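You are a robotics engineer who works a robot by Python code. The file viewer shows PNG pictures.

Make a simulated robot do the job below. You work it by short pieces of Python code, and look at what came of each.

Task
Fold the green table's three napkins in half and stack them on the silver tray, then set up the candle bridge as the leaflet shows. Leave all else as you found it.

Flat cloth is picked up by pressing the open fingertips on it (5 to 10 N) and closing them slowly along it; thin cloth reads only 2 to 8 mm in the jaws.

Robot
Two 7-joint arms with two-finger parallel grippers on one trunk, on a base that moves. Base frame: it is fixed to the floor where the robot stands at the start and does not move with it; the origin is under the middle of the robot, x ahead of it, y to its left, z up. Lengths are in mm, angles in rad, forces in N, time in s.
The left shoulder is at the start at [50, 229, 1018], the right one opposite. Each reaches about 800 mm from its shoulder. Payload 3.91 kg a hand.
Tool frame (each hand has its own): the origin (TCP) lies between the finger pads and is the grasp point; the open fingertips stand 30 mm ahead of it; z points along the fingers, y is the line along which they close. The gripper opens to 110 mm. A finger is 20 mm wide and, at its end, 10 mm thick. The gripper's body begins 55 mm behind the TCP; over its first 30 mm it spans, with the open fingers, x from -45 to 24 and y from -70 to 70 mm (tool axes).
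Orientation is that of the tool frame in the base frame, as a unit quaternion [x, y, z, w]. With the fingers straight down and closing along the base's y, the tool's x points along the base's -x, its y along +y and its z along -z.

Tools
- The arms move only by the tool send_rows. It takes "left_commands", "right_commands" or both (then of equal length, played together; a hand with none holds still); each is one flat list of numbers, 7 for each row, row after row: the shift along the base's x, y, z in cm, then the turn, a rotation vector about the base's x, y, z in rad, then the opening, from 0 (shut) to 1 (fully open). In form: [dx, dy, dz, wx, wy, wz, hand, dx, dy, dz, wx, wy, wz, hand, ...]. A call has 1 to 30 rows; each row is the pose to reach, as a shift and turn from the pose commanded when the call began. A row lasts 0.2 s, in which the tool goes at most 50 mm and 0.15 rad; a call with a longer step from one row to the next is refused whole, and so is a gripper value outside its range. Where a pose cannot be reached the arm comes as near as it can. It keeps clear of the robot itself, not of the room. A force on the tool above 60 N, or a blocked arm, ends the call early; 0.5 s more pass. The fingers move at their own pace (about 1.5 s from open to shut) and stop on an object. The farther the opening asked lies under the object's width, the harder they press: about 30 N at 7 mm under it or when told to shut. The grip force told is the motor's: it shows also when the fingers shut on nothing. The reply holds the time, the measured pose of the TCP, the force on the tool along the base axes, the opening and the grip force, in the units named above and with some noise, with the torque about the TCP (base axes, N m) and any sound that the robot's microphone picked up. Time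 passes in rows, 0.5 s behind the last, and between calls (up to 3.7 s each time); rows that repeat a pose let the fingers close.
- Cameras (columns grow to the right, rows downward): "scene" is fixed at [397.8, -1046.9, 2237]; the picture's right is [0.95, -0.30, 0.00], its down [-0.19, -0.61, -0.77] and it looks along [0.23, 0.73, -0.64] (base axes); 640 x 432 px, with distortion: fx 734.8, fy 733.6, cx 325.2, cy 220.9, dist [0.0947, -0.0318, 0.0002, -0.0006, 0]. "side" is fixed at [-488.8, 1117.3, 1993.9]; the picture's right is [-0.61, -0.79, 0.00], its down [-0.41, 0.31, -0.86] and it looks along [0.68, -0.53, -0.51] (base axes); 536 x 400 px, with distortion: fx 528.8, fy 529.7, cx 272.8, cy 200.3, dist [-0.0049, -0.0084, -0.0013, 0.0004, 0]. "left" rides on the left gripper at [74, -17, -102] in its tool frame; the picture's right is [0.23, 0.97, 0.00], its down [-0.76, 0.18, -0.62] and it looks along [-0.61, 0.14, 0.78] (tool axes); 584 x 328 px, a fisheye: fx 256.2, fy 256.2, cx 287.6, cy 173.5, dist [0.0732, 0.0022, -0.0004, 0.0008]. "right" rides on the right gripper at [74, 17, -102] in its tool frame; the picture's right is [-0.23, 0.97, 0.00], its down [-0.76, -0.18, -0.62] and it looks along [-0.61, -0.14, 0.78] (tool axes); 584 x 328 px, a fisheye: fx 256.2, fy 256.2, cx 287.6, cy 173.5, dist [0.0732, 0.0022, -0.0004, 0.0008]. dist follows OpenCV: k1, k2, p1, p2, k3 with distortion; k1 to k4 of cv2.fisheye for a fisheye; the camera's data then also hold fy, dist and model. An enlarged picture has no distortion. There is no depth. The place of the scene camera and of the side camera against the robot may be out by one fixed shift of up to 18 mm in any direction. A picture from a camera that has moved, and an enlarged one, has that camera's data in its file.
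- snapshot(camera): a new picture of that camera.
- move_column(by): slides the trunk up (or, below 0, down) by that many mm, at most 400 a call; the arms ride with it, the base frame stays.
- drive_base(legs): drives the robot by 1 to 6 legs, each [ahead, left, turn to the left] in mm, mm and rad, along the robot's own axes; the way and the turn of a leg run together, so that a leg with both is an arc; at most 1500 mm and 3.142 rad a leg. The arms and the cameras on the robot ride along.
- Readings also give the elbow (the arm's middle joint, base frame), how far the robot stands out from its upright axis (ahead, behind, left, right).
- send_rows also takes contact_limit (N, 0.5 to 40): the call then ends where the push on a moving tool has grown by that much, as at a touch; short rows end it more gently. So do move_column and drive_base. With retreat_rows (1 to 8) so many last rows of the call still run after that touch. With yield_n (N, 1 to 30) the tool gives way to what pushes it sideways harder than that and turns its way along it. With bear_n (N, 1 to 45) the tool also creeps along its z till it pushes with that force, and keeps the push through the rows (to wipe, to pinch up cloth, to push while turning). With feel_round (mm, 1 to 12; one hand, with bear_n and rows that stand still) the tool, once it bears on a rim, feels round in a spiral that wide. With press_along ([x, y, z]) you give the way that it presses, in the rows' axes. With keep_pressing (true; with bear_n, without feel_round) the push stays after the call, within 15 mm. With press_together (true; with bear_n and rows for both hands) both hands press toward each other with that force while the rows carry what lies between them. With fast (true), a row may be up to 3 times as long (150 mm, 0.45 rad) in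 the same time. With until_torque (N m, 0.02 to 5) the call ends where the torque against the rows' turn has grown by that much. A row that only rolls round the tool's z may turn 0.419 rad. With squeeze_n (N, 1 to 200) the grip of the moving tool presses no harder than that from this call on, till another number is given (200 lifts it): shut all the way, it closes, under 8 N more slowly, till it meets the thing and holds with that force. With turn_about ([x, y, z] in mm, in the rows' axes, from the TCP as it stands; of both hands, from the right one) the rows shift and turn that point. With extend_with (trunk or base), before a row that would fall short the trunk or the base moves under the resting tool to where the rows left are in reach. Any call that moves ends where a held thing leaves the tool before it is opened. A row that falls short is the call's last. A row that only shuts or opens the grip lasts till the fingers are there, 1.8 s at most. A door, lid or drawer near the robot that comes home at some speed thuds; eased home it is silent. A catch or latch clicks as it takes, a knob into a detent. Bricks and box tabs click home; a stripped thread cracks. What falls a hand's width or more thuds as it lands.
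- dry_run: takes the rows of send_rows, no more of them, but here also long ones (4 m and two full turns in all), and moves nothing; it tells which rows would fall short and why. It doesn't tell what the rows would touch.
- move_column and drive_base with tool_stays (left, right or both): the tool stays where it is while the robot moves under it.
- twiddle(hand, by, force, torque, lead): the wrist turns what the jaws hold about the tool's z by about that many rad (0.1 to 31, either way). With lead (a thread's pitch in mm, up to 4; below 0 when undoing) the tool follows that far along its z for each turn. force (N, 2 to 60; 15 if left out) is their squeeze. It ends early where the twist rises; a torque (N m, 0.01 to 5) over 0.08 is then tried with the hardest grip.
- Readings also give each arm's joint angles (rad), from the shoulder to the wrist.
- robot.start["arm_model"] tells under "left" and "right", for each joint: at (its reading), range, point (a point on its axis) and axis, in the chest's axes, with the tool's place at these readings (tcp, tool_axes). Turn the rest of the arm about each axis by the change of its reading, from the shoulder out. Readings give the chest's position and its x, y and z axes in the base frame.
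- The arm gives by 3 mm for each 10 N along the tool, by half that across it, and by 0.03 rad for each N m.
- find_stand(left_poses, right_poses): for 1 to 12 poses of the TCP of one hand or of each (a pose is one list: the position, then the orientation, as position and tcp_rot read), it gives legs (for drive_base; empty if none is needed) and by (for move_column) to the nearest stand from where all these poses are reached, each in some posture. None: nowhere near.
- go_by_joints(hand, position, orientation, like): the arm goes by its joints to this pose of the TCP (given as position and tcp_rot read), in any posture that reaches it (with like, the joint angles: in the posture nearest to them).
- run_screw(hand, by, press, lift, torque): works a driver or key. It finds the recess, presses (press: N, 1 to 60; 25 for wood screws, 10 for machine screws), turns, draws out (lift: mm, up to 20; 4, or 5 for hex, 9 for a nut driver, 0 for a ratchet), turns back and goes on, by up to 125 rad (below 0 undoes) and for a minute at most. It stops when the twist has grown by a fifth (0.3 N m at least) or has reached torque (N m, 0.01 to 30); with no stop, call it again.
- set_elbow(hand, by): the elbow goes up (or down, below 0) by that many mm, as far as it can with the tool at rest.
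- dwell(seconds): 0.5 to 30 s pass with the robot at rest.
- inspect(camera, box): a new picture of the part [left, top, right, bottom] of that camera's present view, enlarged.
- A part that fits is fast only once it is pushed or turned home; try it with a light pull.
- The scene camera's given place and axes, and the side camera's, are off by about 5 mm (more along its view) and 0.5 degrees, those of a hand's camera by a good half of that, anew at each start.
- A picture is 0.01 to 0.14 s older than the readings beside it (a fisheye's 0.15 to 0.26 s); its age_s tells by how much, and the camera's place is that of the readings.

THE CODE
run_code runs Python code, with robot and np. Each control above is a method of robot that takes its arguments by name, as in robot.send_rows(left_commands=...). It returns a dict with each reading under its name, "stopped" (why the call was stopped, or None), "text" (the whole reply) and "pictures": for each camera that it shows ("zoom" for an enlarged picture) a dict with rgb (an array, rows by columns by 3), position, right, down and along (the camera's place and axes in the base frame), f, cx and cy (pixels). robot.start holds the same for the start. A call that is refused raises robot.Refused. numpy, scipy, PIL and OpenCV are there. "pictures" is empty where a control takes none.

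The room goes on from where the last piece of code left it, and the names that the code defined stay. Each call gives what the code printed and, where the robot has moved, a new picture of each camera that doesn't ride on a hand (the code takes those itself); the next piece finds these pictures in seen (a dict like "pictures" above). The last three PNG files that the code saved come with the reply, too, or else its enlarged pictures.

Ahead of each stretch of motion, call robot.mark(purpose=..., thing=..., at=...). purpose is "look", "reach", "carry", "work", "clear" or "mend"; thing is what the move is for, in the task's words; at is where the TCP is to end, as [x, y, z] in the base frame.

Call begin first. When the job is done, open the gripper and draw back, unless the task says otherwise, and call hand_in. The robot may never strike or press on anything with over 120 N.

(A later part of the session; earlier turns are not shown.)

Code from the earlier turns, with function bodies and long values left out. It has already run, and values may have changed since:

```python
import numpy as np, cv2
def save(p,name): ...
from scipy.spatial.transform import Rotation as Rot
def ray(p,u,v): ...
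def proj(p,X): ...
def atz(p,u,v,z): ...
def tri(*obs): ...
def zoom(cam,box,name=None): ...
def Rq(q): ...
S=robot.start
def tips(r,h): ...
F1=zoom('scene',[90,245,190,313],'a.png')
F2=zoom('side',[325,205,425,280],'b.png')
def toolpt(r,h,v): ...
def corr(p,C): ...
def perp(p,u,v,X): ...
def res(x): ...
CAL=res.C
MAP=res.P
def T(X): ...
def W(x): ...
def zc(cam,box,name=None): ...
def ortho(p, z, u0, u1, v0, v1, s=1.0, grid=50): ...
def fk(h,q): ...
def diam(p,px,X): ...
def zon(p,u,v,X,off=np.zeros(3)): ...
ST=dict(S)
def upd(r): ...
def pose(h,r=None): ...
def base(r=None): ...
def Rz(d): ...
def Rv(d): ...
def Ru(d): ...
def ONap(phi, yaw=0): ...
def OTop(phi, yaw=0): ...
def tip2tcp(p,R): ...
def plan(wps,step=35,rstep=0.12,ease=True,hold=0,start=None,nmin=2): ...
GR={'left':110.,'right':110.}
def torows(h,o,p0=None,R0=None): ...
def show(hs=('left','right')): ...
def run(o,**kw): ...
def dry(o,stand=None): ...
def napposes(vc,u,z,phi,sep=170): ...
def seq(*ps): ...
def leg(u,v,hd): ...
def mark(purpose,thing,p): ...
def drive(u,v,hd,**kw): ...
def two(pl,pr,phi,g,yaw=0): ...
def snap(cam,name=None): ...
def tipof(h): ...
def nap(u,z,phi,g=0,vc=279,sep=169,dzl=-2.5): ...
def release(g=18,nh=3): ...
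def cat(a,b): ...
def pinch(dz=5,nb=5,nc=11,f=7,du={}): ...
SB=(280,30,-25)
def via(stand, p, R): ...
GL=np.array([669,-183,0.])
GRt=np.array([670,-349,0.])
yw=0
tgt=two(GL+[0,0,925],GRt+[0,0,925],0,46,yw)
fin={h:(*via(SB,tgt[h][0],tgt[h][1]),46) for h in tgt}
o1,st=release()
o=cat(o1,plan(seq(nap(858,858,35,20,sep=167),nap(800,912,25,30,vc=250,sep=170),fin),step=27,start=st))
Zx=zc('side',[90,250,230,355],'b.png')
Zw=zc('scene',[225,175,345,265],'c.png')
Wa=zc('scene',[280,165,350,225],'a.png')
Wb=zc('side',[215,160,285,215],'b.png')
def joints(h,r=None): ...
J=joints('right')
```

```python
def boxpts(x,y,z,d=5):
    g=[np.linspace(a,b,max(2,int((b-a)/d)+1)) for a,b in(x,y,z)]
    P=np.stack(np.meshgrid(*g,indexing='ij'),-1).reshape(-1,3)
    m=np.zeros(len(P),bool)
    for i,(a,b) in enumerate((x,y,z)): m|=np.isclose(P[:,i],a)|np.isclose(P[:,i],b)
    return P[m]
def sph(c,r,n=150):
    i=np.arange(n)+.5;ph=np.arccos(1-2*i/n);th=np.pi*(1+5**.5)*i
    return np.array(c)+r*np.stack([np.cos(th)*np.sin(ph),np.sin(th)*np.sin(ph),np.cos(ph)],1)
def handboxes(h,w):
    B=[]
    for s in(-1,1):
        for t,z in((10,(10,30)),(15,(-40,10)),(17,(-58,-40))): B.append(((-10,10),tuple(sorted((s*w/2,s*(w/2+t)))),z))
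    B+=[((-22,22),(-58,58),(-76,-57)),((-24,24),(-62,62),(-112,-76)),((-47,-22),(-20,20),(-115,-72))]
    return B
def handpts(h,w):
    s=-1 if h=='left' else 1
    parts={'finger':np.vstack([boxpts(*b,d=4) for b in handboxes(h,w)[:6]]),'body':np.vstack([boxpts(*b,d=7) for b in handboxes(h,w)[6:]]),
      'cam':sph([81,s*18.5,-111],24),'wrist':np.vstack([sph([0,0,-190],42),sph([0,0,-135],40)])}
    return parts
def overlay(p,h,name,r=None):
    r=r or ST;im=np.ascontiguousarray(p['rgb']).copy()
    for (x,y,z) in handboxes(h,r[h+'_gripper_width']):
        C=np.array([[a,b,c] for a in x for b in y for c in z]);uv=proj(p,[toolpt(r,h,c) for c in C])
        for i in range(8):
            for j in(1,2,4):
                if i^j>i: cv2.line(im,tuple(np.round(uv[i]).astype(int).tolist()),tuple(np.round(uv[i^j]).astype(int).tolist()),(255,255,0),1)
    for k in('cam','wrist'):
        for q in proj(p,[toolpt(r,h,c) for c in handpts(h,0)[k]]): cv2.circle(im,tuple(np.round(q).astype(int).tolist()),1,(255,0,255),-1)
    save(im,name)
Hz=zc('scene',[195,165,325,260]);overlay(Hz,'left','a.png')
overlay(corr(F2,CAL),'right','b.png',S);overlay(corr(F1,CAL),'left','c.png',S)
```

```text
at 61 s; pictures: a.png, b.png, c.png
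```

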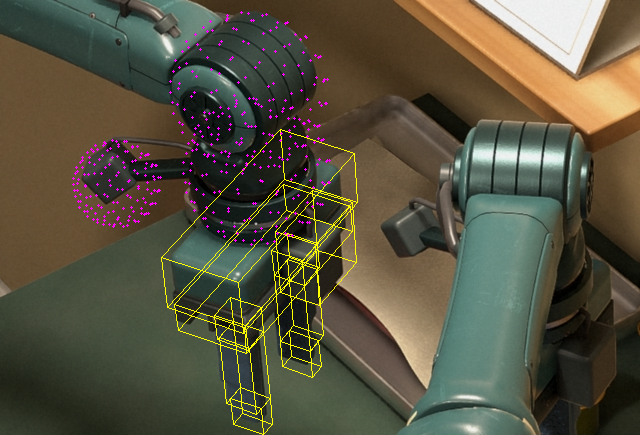

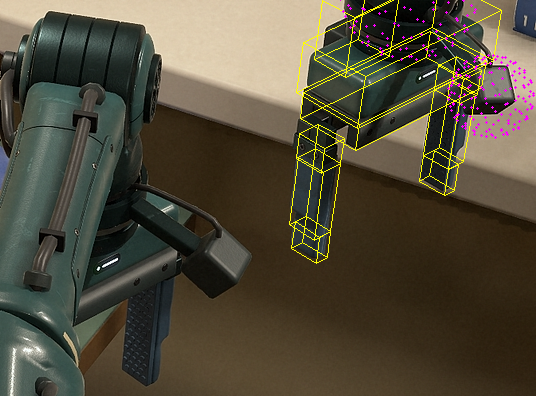

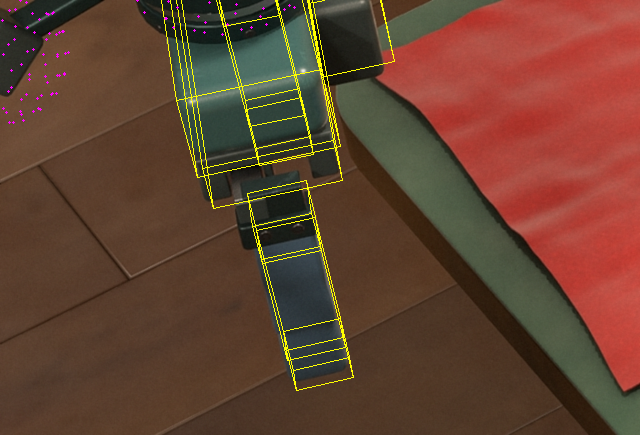

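```python
ENV={'wall':('b',(1043,1200),(-2000,2000),(0,2500)),'shelf':('b',(829,1043),(-41,436),(1147,1162)),'cleat':('b',(1020,1043),(-41,436),(1110,1147)),'leaflet':('b',(850,1043),(0,420),(1162,1430)),
'table':('b',(525,1043),(-412,426),(775,804)),'counter':('b',(-400,1043),(-1100,-413),(870,918)),'cbody':('b',(-400,1043),(-1100,-435),(0,870)),
'milk':('b',(285,365),(-660,-570),(917,1145)),'mixer':('b',(550,830),(-1000,-690),(917,1320)),'tray':('b',(836,1014),(135,423),(804,824)),'rack':('b',(845,912),(-375,-168),(804,813))}
HV=[24.6,-35.1,-102.2,-169.9,-237.8,-305.6,-367.1];HZ=[830.3,842.8,860.4,878,860.4,842.8,830.3];EV=[49.2,-1.5,-69,-136.9,-203.9,-271.5,-339,-392.5]
for i in range(7): ENV['step%d'%i]=('b',(962,1033),(EV[i+1],EV[i]),(804,HZ[i]))
for n in 'ABCDE':
    p=T(MAP['cup'+n]);ENV['cup'+n]=('c',p[:2],19,(805,840))
for n in('tree1','tree2'):
    p=T(MAP[n]);ENV[n]=('t',p[:2],805)
for i in range(5):
    b=T(MAP['bot%d'%i]);w=T(MAP['wick%d'%i]);ENV['candle%d'%i]=('k',b+(w-b)*0.05,b+(w-b)*0.9,10)
def sdf(e,P):
    if e[0]=='b':
        lo=np.array([a[0] for a in e[1:]]);hi=np.array([a[1] for a in e[1:]]);q=np.maximum(lo-P,P-hi)
        return np.linalg.norm(np.maximum(q,0),axis=1)+np.minimum(q.max(1),0)
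    if e[0]=='c':
        q=np.stack([np.linalg.norm(P[:,:2]-e[1],axis=1)-e[2],np.maximum(e[3][0]-P[:,2],P[:,2]-e[3][1])],1)
        return np.linalg.norm(np.maximum(q,0),axis=1)+np.minimum(q.max(1),0)
    if e[0]=='t':
        return np.min([sdf(('c',e[1],r,(e[2]+a,e[2]+b)),P) for r,a,b in((12,0,24),(20.6,24,36),(16,36,52),(11,52,67),(7,67,79))],0)
    if e[0]=='k':
        d=e[2]-e[1];t=np.clip((P-e[1])@d/(d@d),0,1);return np.linalg.norm(P-e[1]-t[:,None]*d,axis=1)-e[3]
def shoulder(h,stand=None,zc_=None):
    b=base() if stand is None else stand
    return Rz(b[2])@[50,229 if h=='left' else -229,0]+[b[0],b[1],ST['chest position'][2] if zc_ is None else zc_]
def elbow_guess(h,wr,e0,stand=None):
    s=shoulder(h,stand);d=wr-s;L=min(np.linalg.norm(d),610);n=d/np.linalg.norm(d)
    a=(310.6**2-300.6**2+L*L)/(2*L);rr=np.sqrt(max(310.6**2-a*a,0));k=e0-s;k=k-n*(k@n);k/=np.linalg.norm(k)
    return s+a*n+rr*k
def clear(o,skip=(),thr=12,stand=None,e0=None,sub=2):
    for h,x in o.items():
        best={};e=T(ST[h+'_elbow']) if e0 is None else np.array(e0,float);cache={}
        xs=[]
        for i,(p,R,g) in enumerate(x):
            if i and sub>1:
                pp,Rp,gp=x[i-1];xs.append((i-.5,(p+pp)/2,Rot.from_rotvec(Rot.from_matrix(R@Rp.T).as_rotvec()/2).as_matrix()@Rp,max(g,gp)))
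            xs.append((i,p,R,g))
        for i,p,R,g in xs:
            g=round(g)
            if g not in cache: cache[g]=handpts(h,g)
            parts={k:v@R.T+p for k,v in cache[g].items()}
            wr=p-190*R[:,2];e=elbow_guess(h,wr,e,stand);s=shoulder(h,stand)
            t=np.linspace(0,1,12)[:,None]
            for n,E in ENV.items():
                if n in skip: continue
                ds={k:sdf(E,v).min() for k,v in parts.items()}
                ds['forearm']=sdf(E,wr+t*(e-wr)).min()-45;ds['upper']=sdf(E,s+t*(e-s)).min()-60
                for k,d in ds.items():
                    lim=thr*(3 if k in('forearm','upper') else 1)
                    if d<lim and d<best.get((k,n),(1e9,))[0]: best[(k,n)]=(round(float(d),1),i)
        print(' clearance',h,best)
o=plan({h:[(pose(h)[0]+[-6,0,-28],pose(h)[1],46)] for h in('left','right')},step=15)
clear(o)
SB=(286,30,-25)
clear({h:[(tgt[h][0]-[0,0,z],tgt[h][1],46) for z in(28,70,122)] for h in ['right']},stand=SB,e0=(400,-440,1120))
mark('reach','blue napkin',GL+[0,0,927])
r=run(o);show()
r=drive(*SB);show()
PL=snap('left');PR=snap('right','b.png')
save(np.hstack([ortho(PL,806,500,850,-450,-100,1.6),ortho(PR,806,500,850,-450,-100,1.6)]),'a.png')
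Zw=zc('scene',[225,175,345,265],'c.png')
```

```text
clearance left {}
 clearance right {('wrist', 'shelf'): (-2.3, 0), ('forearm', 'shelf'): (-7.1, 0), ('forearm', 'leaflet'): (23.5, 0)}
 clearance right {('finger', 'table'): (-1.0, 2)}
  > left joints allow a turn about the tool's z of: [3.142, -3.316]
  > right joints allow a turn about the tool's z of: [4.363, -1.745]
left tcp [716.5 121.9 927.3] tip [716.4 121.8 897.3] z [-0.004, -0.004, -1.0] w 44.5 gf 0.1 F [ 0.4 -0.1  0.3] elb [ 610.9  403.  1140.8] q [1.995, 0.138, -1.792, 1.48, 2.012, -1.461, 0.136]
right tcp [788.  -28.8 927. ] tip [788.1 -28.7 897. ] z [0.004, 0.002, -1.0] w 45.1 gf 0.1 F [-0.  -0.4 -0.1] elb [ 571.7 -238.6 1126.9] q [2.021, 0.599, -1.925, 1.506, -1.201, 1.51, -1.178]
t 62.7 base [280.  149.1   0.1] chest z 1017.3 stopped None
leg [31.818660735211882, -115.88552812436038, -0.43804915783575615]
  > stands out: [570.0, 300.0, 320.0, 460.0]
left tcp [ 666.6 -183.5  927.5] tip [ 666.4 -183.5  897.5] z [-0.006, -0.002, -1.0] w 44.5 gf 0.0 F [0.4 0.1 0.4] elb [ 691.5  115.9 1141.1] q [1.997, 0.138, -1.792, 1.478, 2.012, -1.461, 0.136]
right tcp [ 666.9 -349.5  927.2] tip [ 666.9 -349.3  897.2] z [-0.002, 0.006, -1.0] w 45.1 gf 0.1 F [ 0.2 -0.1 -0.3] elb [ 382.  -445.8 1126.9] q [2.018, 0.595, -1.922, 1.497, -1.194, 1.515, -1.183]
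t 64.5 base [278.9  28.7 -25.3] chest z 1017.4 stopped None
at 64 s; pictures: scene, side, b.png, a.png, c.png
```

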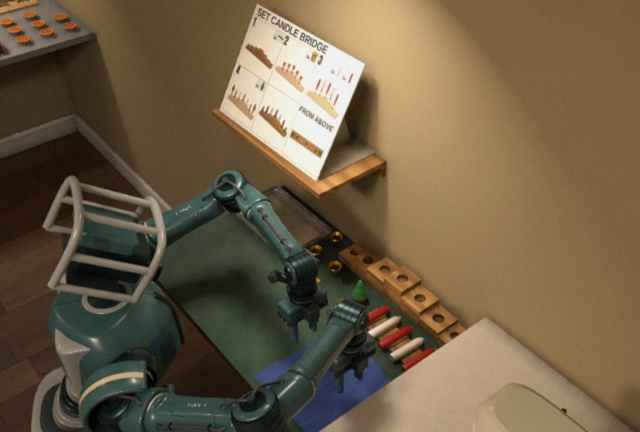

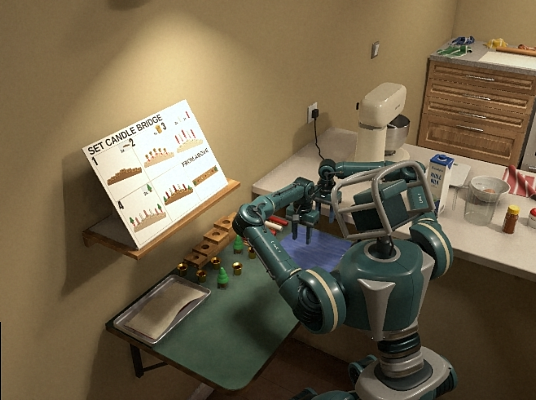

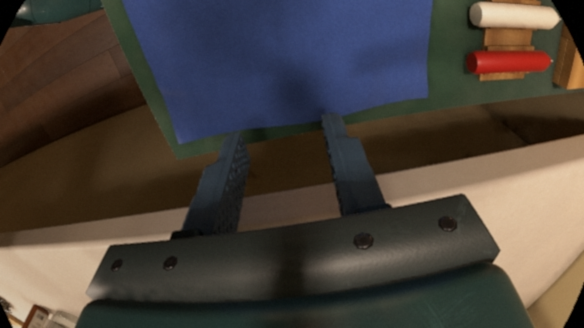

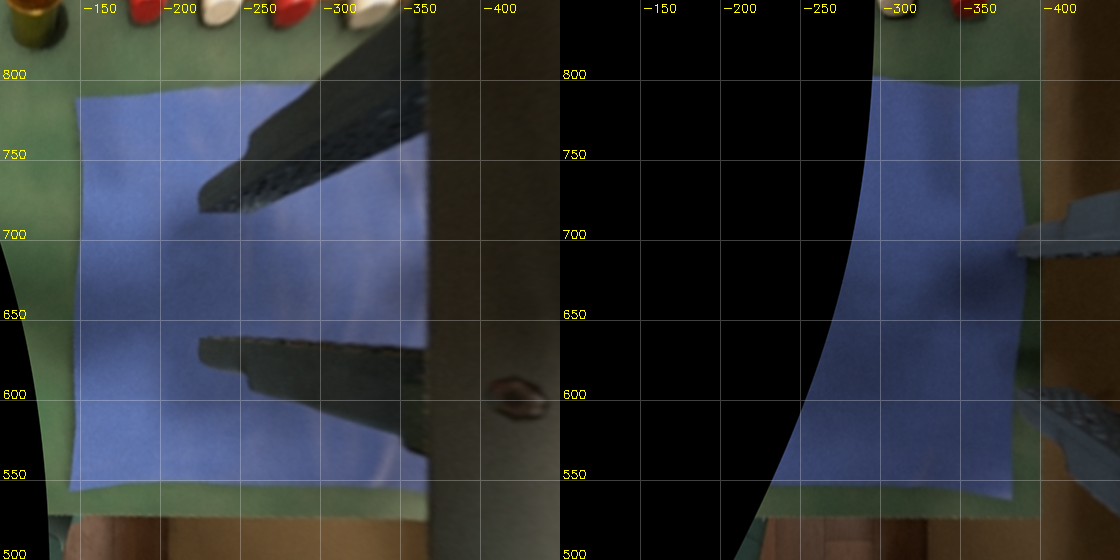

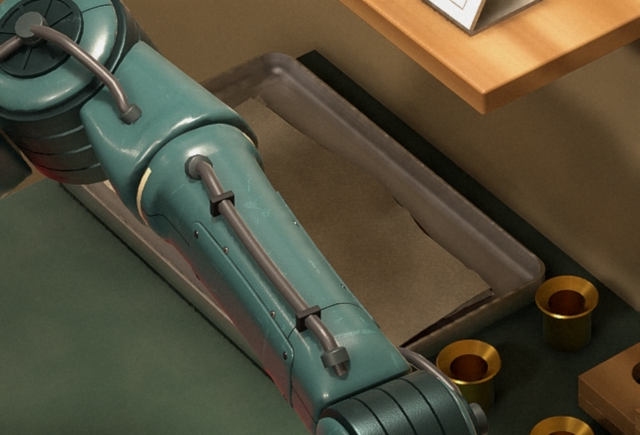

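```python
Rz_=zoom('right',[0,130,260,260],'a.png')
for uv in[(280,191),(450,160),(60,224)]:
    print([T(atz(PR,*uv,z)) for z in(880,890,917)])
GL=np.array([667.5,-184,0.]);GRt=np.array([671,-349,0.]);yw=1.0
o=plan(seq(two(GL+[0,0,811],GRt+[0,0,815],0,46,yw)),step=22)
clear(o,thr=25,skip=('table',));print(dry(o)['text'])
```

```text
[array([ 646.2, -407. ,  880. ]), array([ 648.7, -398.2,  890. ]), array([ 655.4, -374.6,  917. ])]
[array([ 785.2, -407.2,  880. ]), array([ 778.4, -398.4,  890. ]), array([ 760.1, -374.7,  917. ])]
[array([ 372.6, -404.3,  880. ]), array([ 393.3, -395.7,  890. ]), array([ 449.3, -372.6,  917. ])]
 clearance left {}
 clearance right {('upper', 'milk'): (66.3, 0), ('body', 'counter'): (16.7, 5)}
every row is in reach
at 64 s; pictures: scene, side, a.png
```

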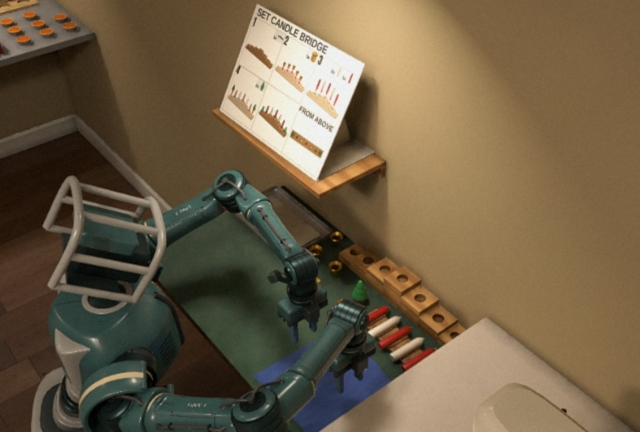

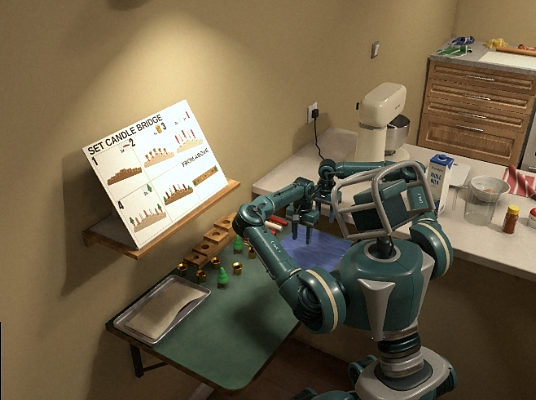

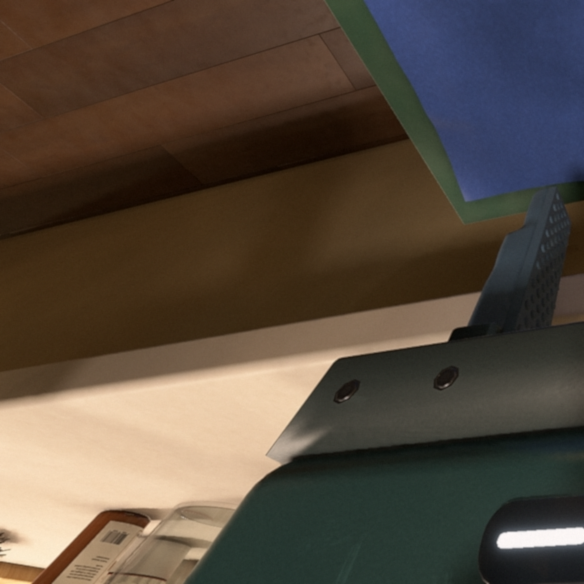

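```python
def pinch(dz=4,nb=5,f=7,du={}):
    o={}
    for h in('left','right'):
        p,R=pose(h);p=p+[du.get(h,0),0,0];g=GR[h];L=[(p-[0,0,dz/2],R,g)]+[(p-[0,0,dz],R,g)]*nb
        L+=[(p-[0,0,dz],R,x) for x in np.linspace(g,9,10)[1:]]+[(p-[0,0,dz],R,0)]*3
        o[h]=L
    return run(o,bear_n=f)
mark('reach','blue napkin',GL+[0,0,841])
r=run(o);show()
mark('work','blue napkin',GL+[0,0,831])
r=pinch();show()
PL=snap('left','a.png');PR=snap('right','b.png')
```

```text
> left joints allow a turn about the tool's z of: [3.142, -3.316]
  > right joints allow a turn about the tool's z of: [4.363, -1.745]
left tcp [ 667.4 -184.2  841. ] tip [ 667.3 -184.   811. ] z [-0.002, 0.006, -1.0] w 44.5 gf 0.0 F [ 0.3 -0.1  0.1] elb [ 702.2  104.5 1103.1] q [1.869, 0.12, -1.897, 1.527, 1.894, -1.314, 0.201]
right tcp [ 670.7 -349.7  845.1] tip [ 670.8 -349.8  815.1] z [0.003, -0.0, -1.0] w 45.1 gf 0.0 F [ 0.2 -0.4  0. ] elb [ 393.5 -452.4 1091. ] q [1.878, 0.599, -1.967, 1.538, -1.307, 1.363, -1.164]
t 66.2 base [278.9  28.3 -25.3] chest z 1017.4 stopped None
  > left joints allow a turn about the tool's z of: [3.142, -3.142]
  > right joints allow a turn about the tool's z of: [4.363, -1.745]
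left tcp [ 666.9 -184.3  830.1] tip [ 667.1 -184.4  800.1] z [0.006, -0.001, -1.0] w 2.0 gf 10.7 F [0.9 0.6 5.7] elb [ 704.2  103.8 1094.8] q [1.845, 0.122, -1.901, 1.534, 1.861, -1.297, 0.211]
right tcp [ 671.8 -348.9  834.1] tip [ 672.  -349.   804.1] z [0.005, -0.004, -1.0] w 2.2 gf 14.1 F [-0.1  0.1  7.5] elb [ 395.2 -452.8 1085. ] q [1.854, 0.595, -1.969, 1.536, -1.326, 1.346, -1.161]
t 74.9 base [278.9  28.3 -25.3] chest z 1017.5 stopped None
at 75 s; pictures: scene, side, a.png, b.png
```

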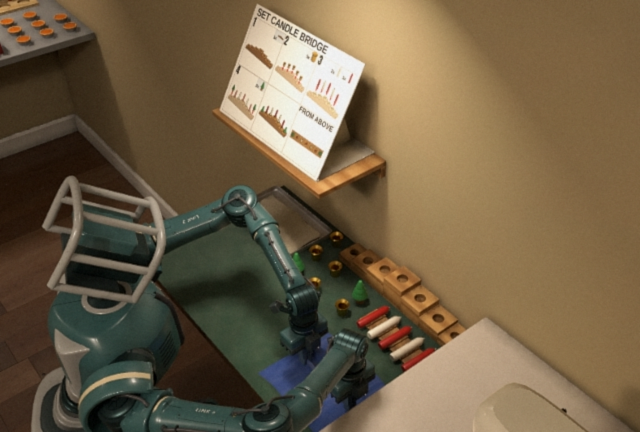

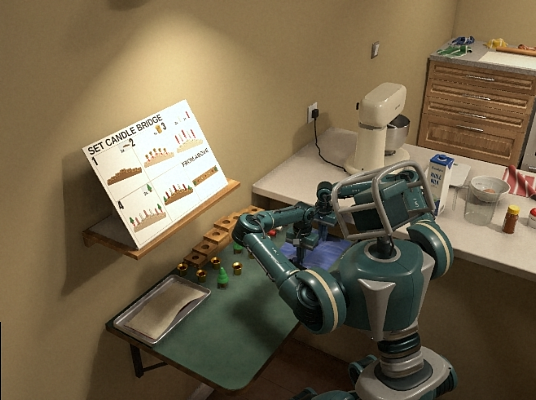

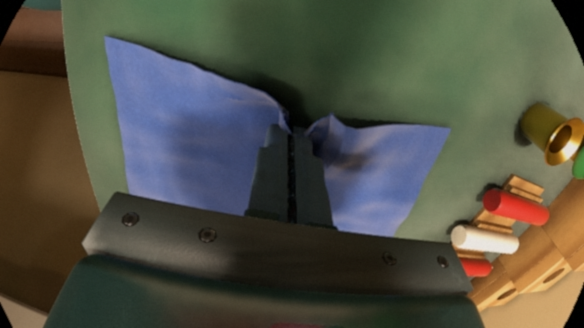

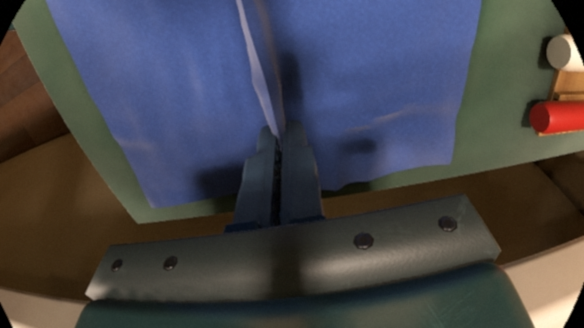

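```python
zoom('left',[220,70,400,190],'a.png')
zc('scene',[255,320,375,420],'b.png')
save(np.hstack([ortho(PL,806,500,850,-450,-100,1.6),ortho(PR,806,500,850,-450,-100,1.6)]),'c.png')
```

```text
at 75 s; pictures: a.png, b.png, c.png
```

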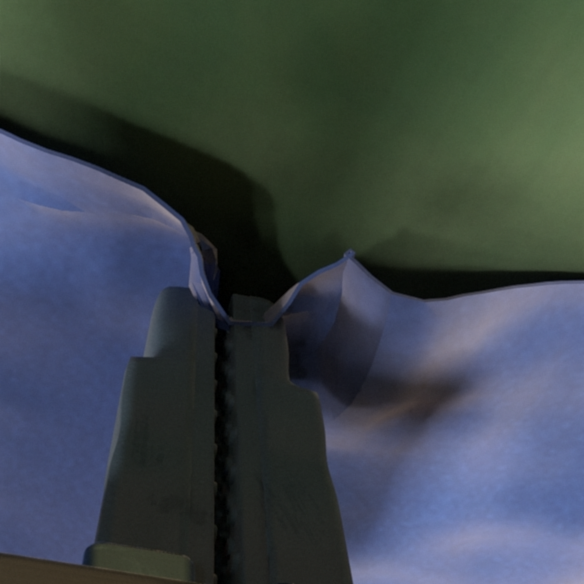

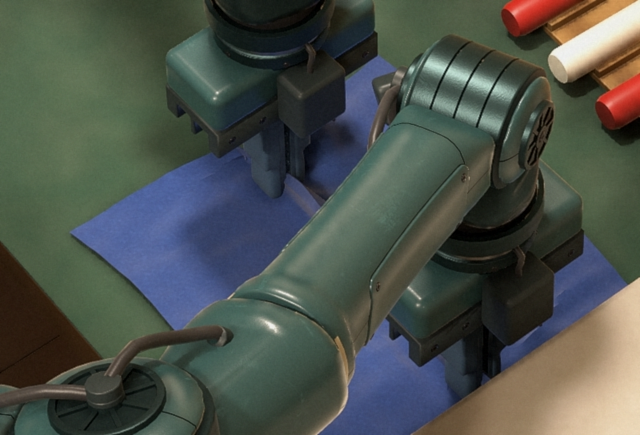

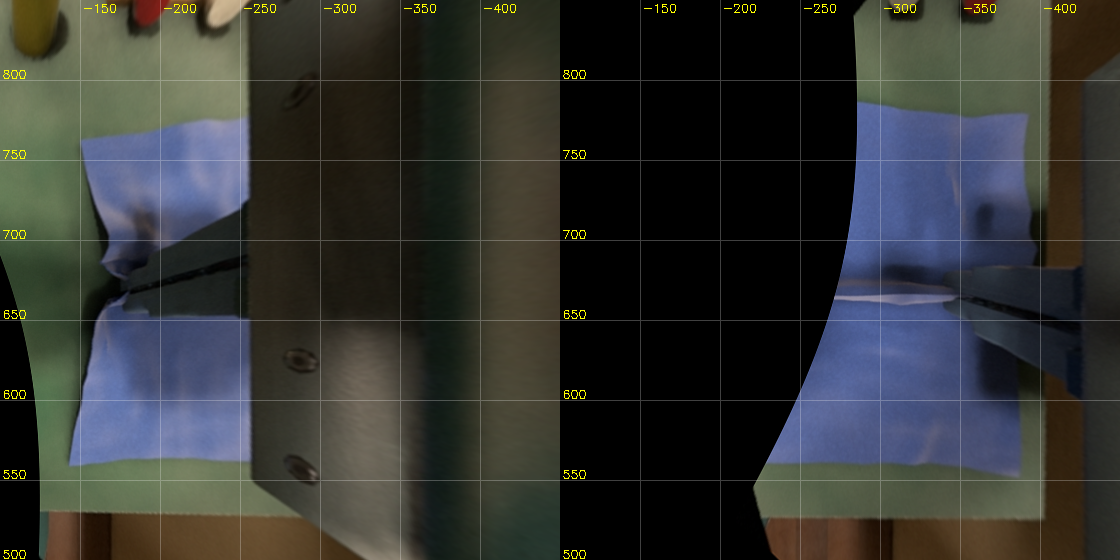

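```python
tl,tr=tipof('left'),tipof('right');print(np.linalg.norm(tl-tr))
def napb(c,z,phi,yaw,sep=163,g=0):
    d=Rz(yaw)@[0,sep/2,0];c=np.array([c[0],c[1],z]);return two(c+d-[0,0,3],c-d,phi,g,yaw)
c0=(tl+tr)/2;b=base();c1=Rz(b[2])@[425,10,0]+[b[0],b[1],0]
wp=[napb(c0,864,0,1.4,164),napb(c0+(c1-c0)*0.06,926,3,0)]+[napb(c0+(c1-c0)*f,z,ph,b[2]*f) for f,z,ph in((0.35,958,7),(0.68,964,11),(1,965,15))]
o=plan(seq(*wp),step=22,rstep=0.09)
print(len(o['left']),dry(o)['text'],[round(float(np.linalg.norm(a[0]-b_[0])),1) for a,b_ in zip(o['left'],o['right'])]);clear(o)
mark('carry','blue napkin',o['left'][-1][0])
r=run(o);show()
PL=snap('left','a.png');PR=snap('right','b.png')
zc('scene',[200,240,370,400],'c.png')
```

```text
164.77846442763402
14 every row is in reach [164.6, 164.4, 164.2, 164.0, 163.7, 163.3, 162.8, 162.7, 163.1, 163.1, 163.0, 163.0, 163.0, 163.0]
 clearance left {('finger', 'table'): (1.7, 0)}
 clearance right {('finger', 'table'): (5.5, 0)}
  > left joints allow a turn about the tool's z of: [2.793, -3.665]
  > right joints allow a turn about the tool's z of: [3.665, -2.793]
left tcp [695.6 -67.7 987.8] tip [702.4 -70.9 958.8] z [0.227, -0.105, -0.968] w 1.9 gf 10.7 F [ 0.3 -0.9 -0.6] elb [ 694.9  249.6 1165. ] q [2.155, 0.557, -1.721, 1.927, 1.845, -1.501, -0.232]
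right tcp [ 624.6 -215.4  989.7] tip [ 631.5 -218.5  960.7] z [0.232, -0.104, -0.967] w 2.0 gf 13.9 F [ 0.3 -0.3 -0.3] elb [ 371.3 -411.7 1193.1] q [2.267, 0.499, -1.841, 1.911, -1.22, 1.398, -0.234]
t 78.2 base [278.9  28.3 -25.3] chest z 1016.7 stopped None
at 79 s; pictures: scene, side, a.png, b.png, c.png
```

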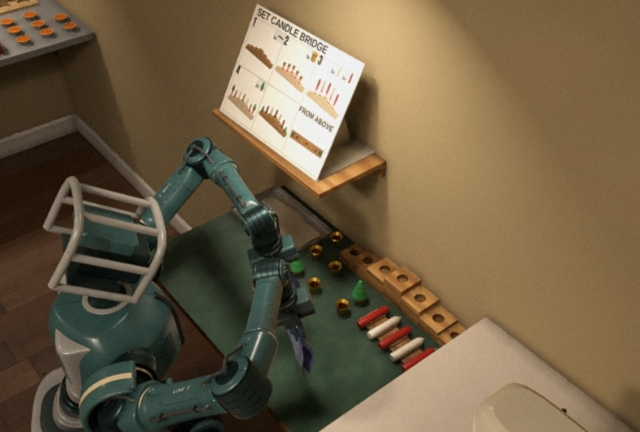

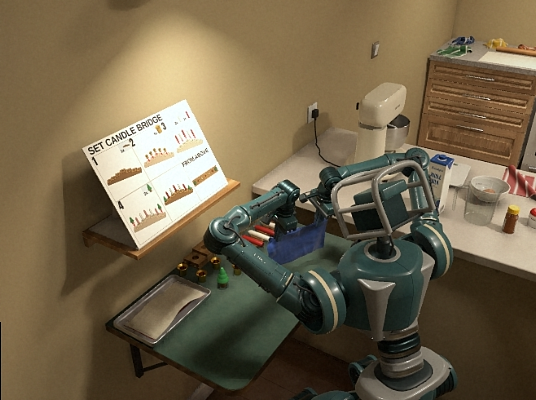

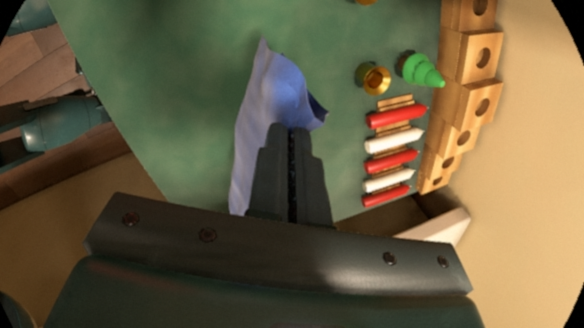

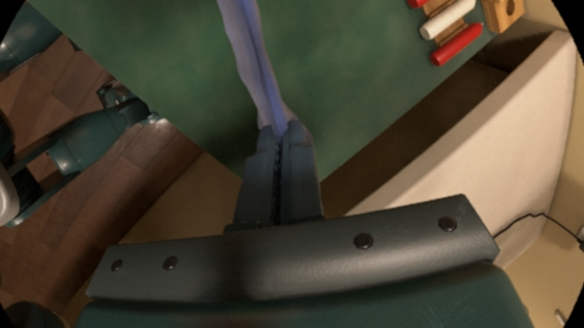

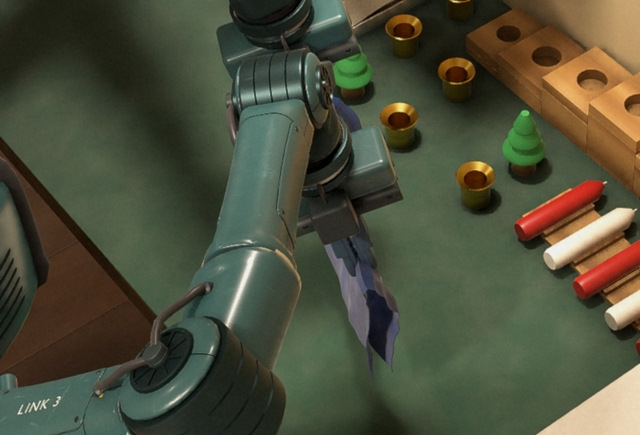

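```python
mark('carry','blue napkin',[977,361,958])
r=drive(282,150,0);show()
sp=163
o=plan(seq(nap(755,968,30,vc=250,sep=sp,dzl=-3),nap(830,970,44,sep=sp,dzl=-3),nap(935,966,54,sep=sp,dzl=-3),nap(1003,945,57,sep=sp,dzl=-3)),step=23,rstep=0.09)
print(len(o['left']),dry(o)['text']);clear(o,thr=25)
```

```text
leg [-23.87764107428354, 120.35358336595874, 0.4422831551628263]
  > stands out: [460.0, 300.0, 440.0, 420.0]
left tcp [699.  238.8 987.8] tip [706.5 238.9 958.8] z [0.25, 0.002, -0.968] w 1.9 gf 10.5 F [ 0.  -0.4  0. ] elb [ 561.9  525.2 1164.9] q [2.155, 0.555, -1.721, 1.927, 1.843, -1.503, -0.229]
right tcp [698.6  74.7 989.7] tip [706.2  74.9 960.7] z [0.252, 0.008, -0.968] w 2.0 gf 13.5 F [0.3 0.2 0. ] elb [ 554.2 -210.5 1193.1] q [2.267, 0.499, -1.841, 1.911, -1.22, 1.398, -0.236]
t 81.2 base [281.9 147.7  -0. ] chest z 1016.7 stopped None
17 every row is in reach
 clearance left {('forearm', 'shelf'): (35.1, 13.5), ('forearm', 'leaflet'): (58.1, 14)}
 clearance right {('forearm', 'shelf'): (32.5, 13.5), ('forearm', 'leaflet'): (55.5, 14)}
at 82 s; pictures: scene, side
```

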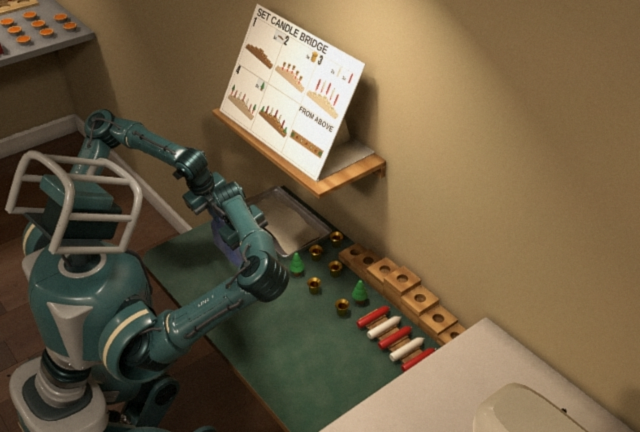

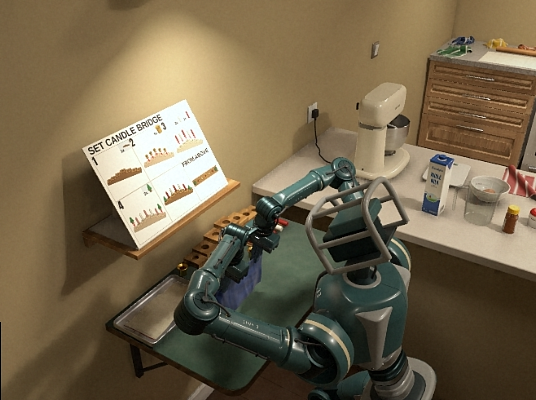

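```python
r=run(o);show()
PL=snap('left','a.png');PR=snap('right')
Zx=zc('side',[90,250,230,355],'c.png');Zw=zc('scene',[275,185,355,260],'b.png')
```

```text
> left joints allow a turn about the tool's z of: [2.793, -4.887]
  > right joints allow a turn about the tool's z of: [3.665, -2.793]
left tcp [977.9 359.9 958.1] tip [1003.2  359.9  942. ] z [0.843, 0.002, -0.538] w 2.0 gf 11.5 F [ 0.7 -2.6 -1.2] elb [ 584.   546.9 1085.2] q [1.862, 0.632, -1.885, 1.426, 0.946, -0.834, -0.436]
right tcp [978.4 198.9 961.5] tip [1003.5  199.   945. ] z [0.836, 0.002, -0.549] w 2.0 gf 13.5 F [-0.1  2.3 -0.6] elb [ 622.2  -22.5 1117. ] q [1.943, -0.126, -2.115, 0.946, -1.908, 0.892, -0.204]
t 86.3 base [281.9 148.   -0. ] chest z 1016.1 stopped None
at 87 s; pictures: scene, side, a.png, c.png, b.png
```

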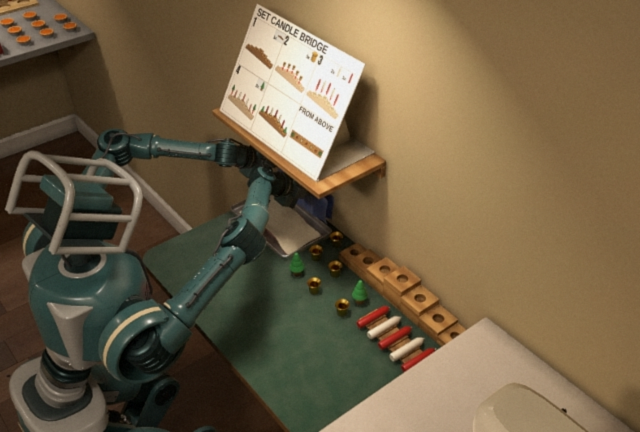

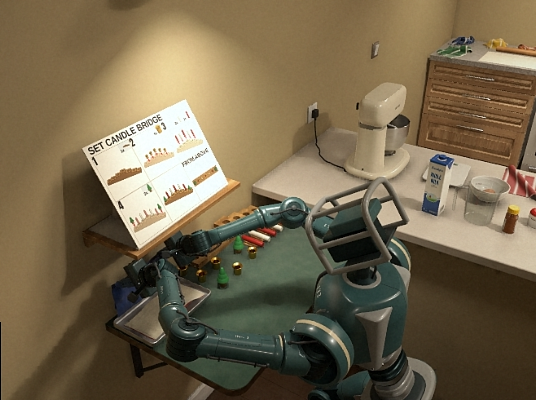

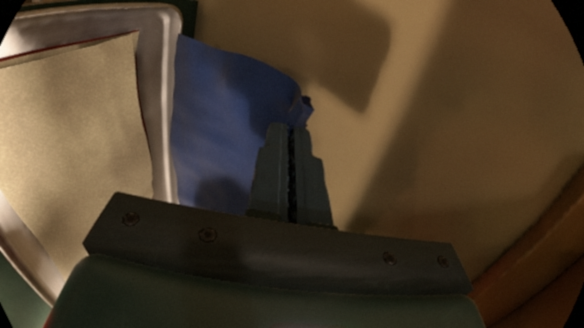

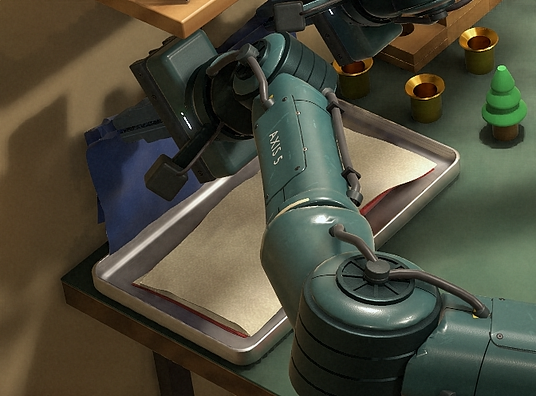

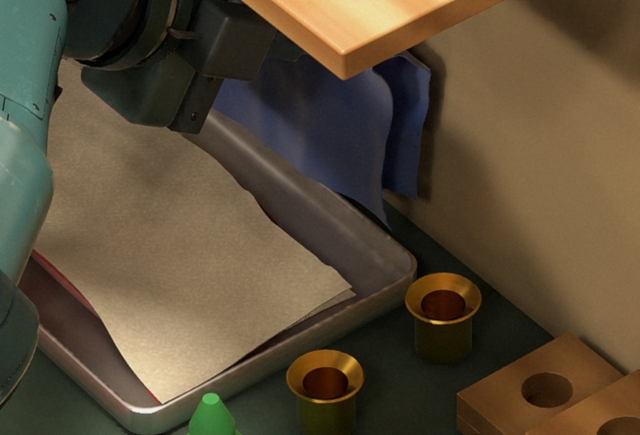

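```python
k=dict(sep=161,dzl=-3)
o=plan(seq(nap(994,926,56,**k),nap(963,899,52,**k),nap(926,870,45,**k),nap(899,849,38,**k),nap(880,839,35,**k)),step=12,rstep=0.06)
print(len(o['left']),dry(o)['text'])
mark('work','blue napkin',[863,360,861])
r=run(o);show()
PL=snap('left');PR=snap('right')
Zx=zc('side',[90,250,230,355])
Zw=zc('scene',[240,180,340,260],'a.png');save(np.hstack([ortho(Zx,818,800,1060,110,450,1.8),ortho(Zw,818,800,1060,110,450,1.8)]),'b.png')
zoom('left',[230,30,420,170],'c.png')
```

```text
15 every row is in reach
  > left joints allow a turn about the tool's z of: [2.618, -3.665]
  > right joints allow a turn about the tool's z of: [3.142, -2.793]
left tcp [862.4 360.4 860.6] tip [879.5 360.5 836. ] z [0.572, 0.001, -0.82] w 2.0 gf 11.2 F [ 0.2 -2.6 -0.8] elb [ 559.3  582.9 1072. ] q [1.84, 0.777, -1.93, 1.752, 1.175, -1.047, -0.443]
right tcp [862.4 198.4 863.2] tip [879.8 198.2 838.7] z [0.579, -0.005, -0.815] w 2.0 gf 13.4 F [ 0.3  2.5 -0.2] elb [ 627.   -55.4 1118.8] q [1.937, -0.019, -2.077, 1.346, -1.731, 1.042, -0.087]
t 90.8 base [281.9 148.   -0. ] chest z 1016.9 stopped None
at 91 s; pictures: scene, side, a.png, b.png, c.png
```

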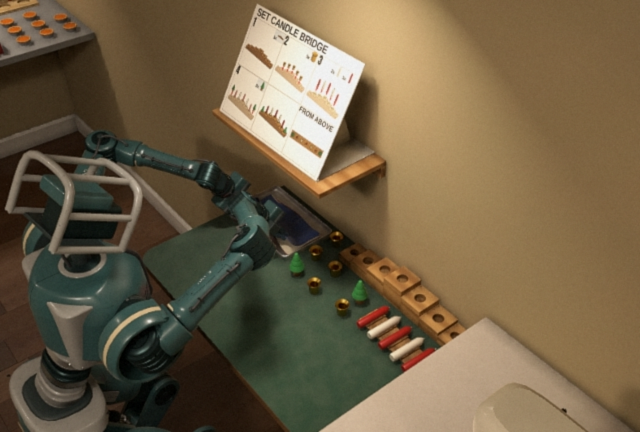

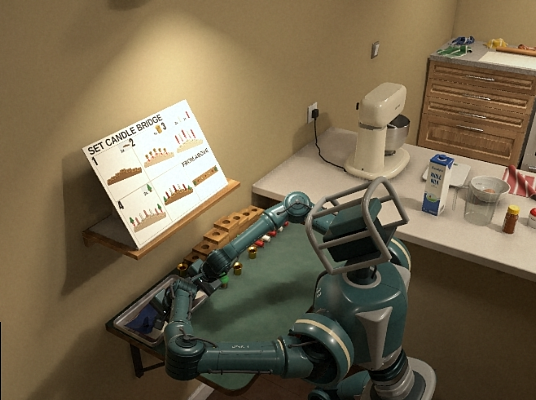

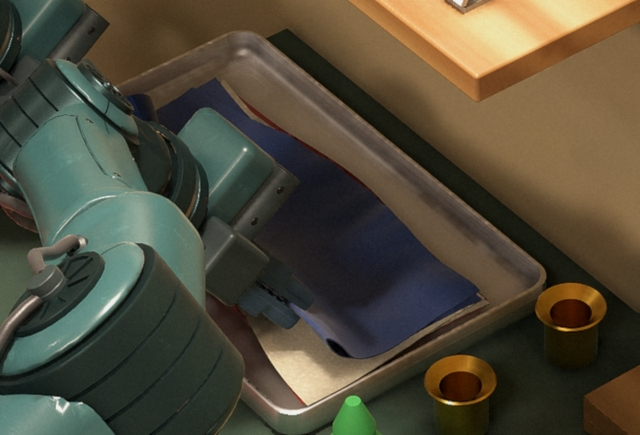

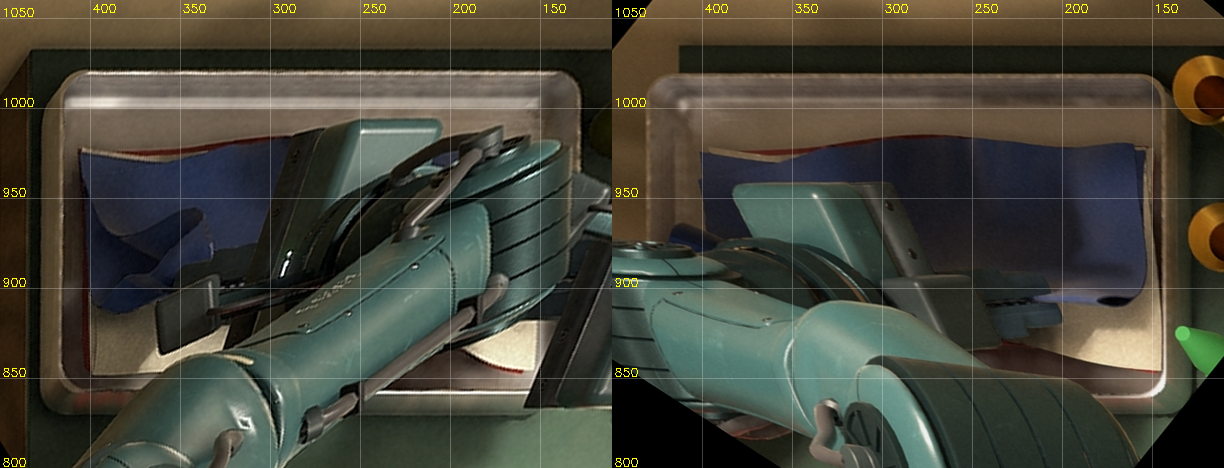

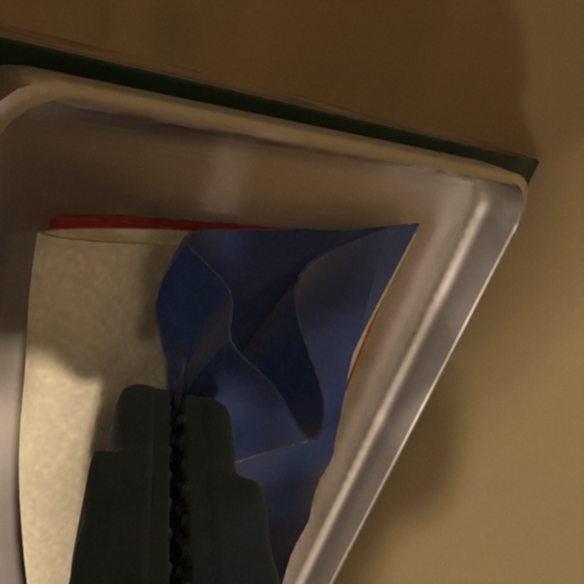

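```python
o1,st=release(20)
o=cat(o1,plan(seq(nap(858,862,35,24,sep=165),nap(790,910,30,36,vc=268,sep=180)),step=18,start=st))
print(len(o['left']),dry(o)['text']);clear(o)
mark('clear','blue napkin',o['left'][-1][0])
r=run(o);show()
PL=snap('left');PR=snap('right')
zoom('left',[260,10,450,170],'a.png')
Zx=zc('side',[100,270,200,350],'b.png');Zw=zc('scene',[225,175,345,265],'c.png')
```

```text
11 every row is in reach
 clearance left {('finger', 'tray'): (1.5, 0)}
 clearance right {('finger', 'tray'): (4.1, 0)}
  > left joints allow a turn about the tool's z of: [2.443, -3.491]
  > right joints allow a turn about the tool's z of: [3.142, -2.967]
left tcp [774.7 358.4 933.8] tip [789.7 358.4 907.8] z [0.499, -0.001, -0.866] w 36.2 gf 0.1 F [ 0.3  0.2 -0.9] elb [ 517.5  611.3 1104. ] q [2.039, 0.909, -1.852, 2.025, 1.393, -1.292, -0.426]
right tcp [774.6 177.6 936.2] tip [789.6 177.7 910.2] z [0.5, 0.004, -0.866] w 36.2 gf 0.0 F [ 0.2 -0.2  0.1] elb [ 599.5 -102.5 1177. ] q [2.14, 0.14, -1.939, 1.676, -1.564, 1.204, -0.045]
t 93.5 base [281.9 148.   -0. ] chest z 1016.2 stopped None
at 94 s; pictures: scene, side, a.png, b.png, c.png
```

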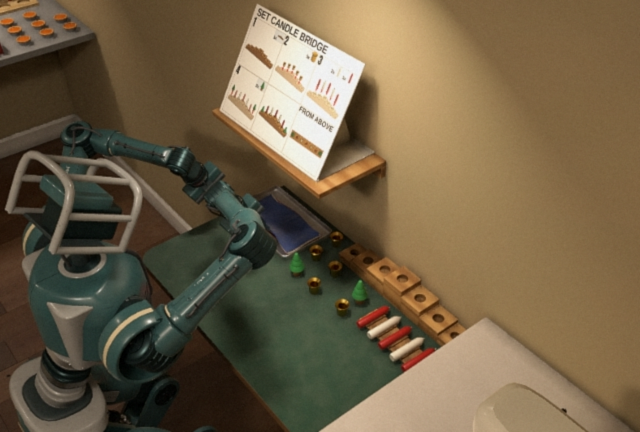

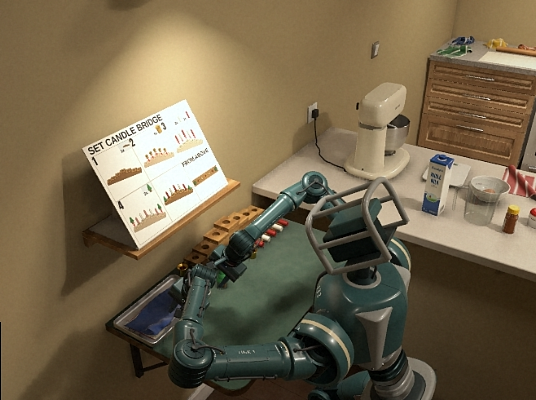

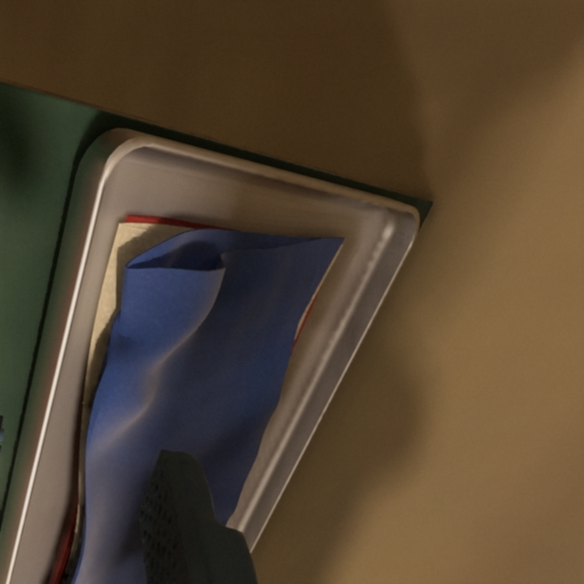

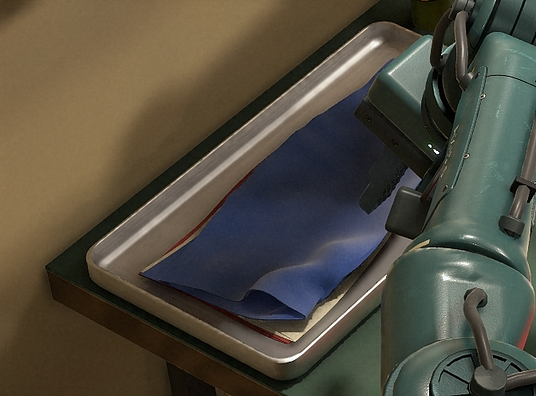

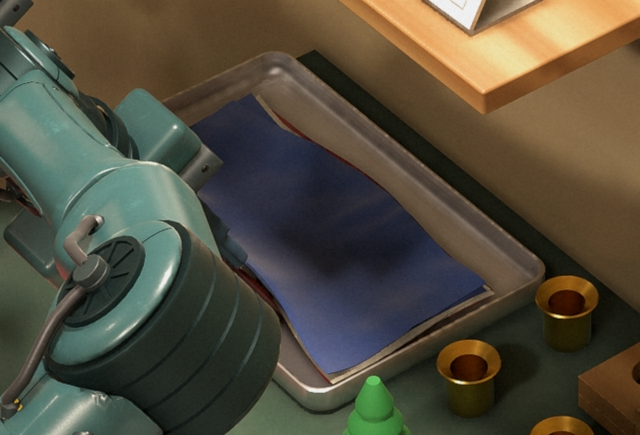

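```python
La=zoom('left',[290,35,410,115],'a.png');Sa=zc('side',[118,308,172,348],'b.png')
Lb=zoom('left',[260,10,450,170])
for a,b in[((225,268),(251,288)),((126,267),(303,320)),((344,238),(139,274)),((119,224),(296,341))]:
    X,e=tri((Lb,*a),(Zx,*b));print(T(X),e)
save(np.hstack([ortho(Zx,816,800,1060,110,450,1.8),ortho(Zw,816,800,1060,110,450,1.8)]),'c.png')
```

```text
[906.4 379.4 819. ] [0.1, 0.1]
[872.6 370.9 801.3] [0.8, 0.8]
[993.1 393.7 800.2] [0.7, 0.7]
[865.2 385.6 799.8] [0.8, 0.8]
at 94 s; pictures: a.png, b.png, c.png
```

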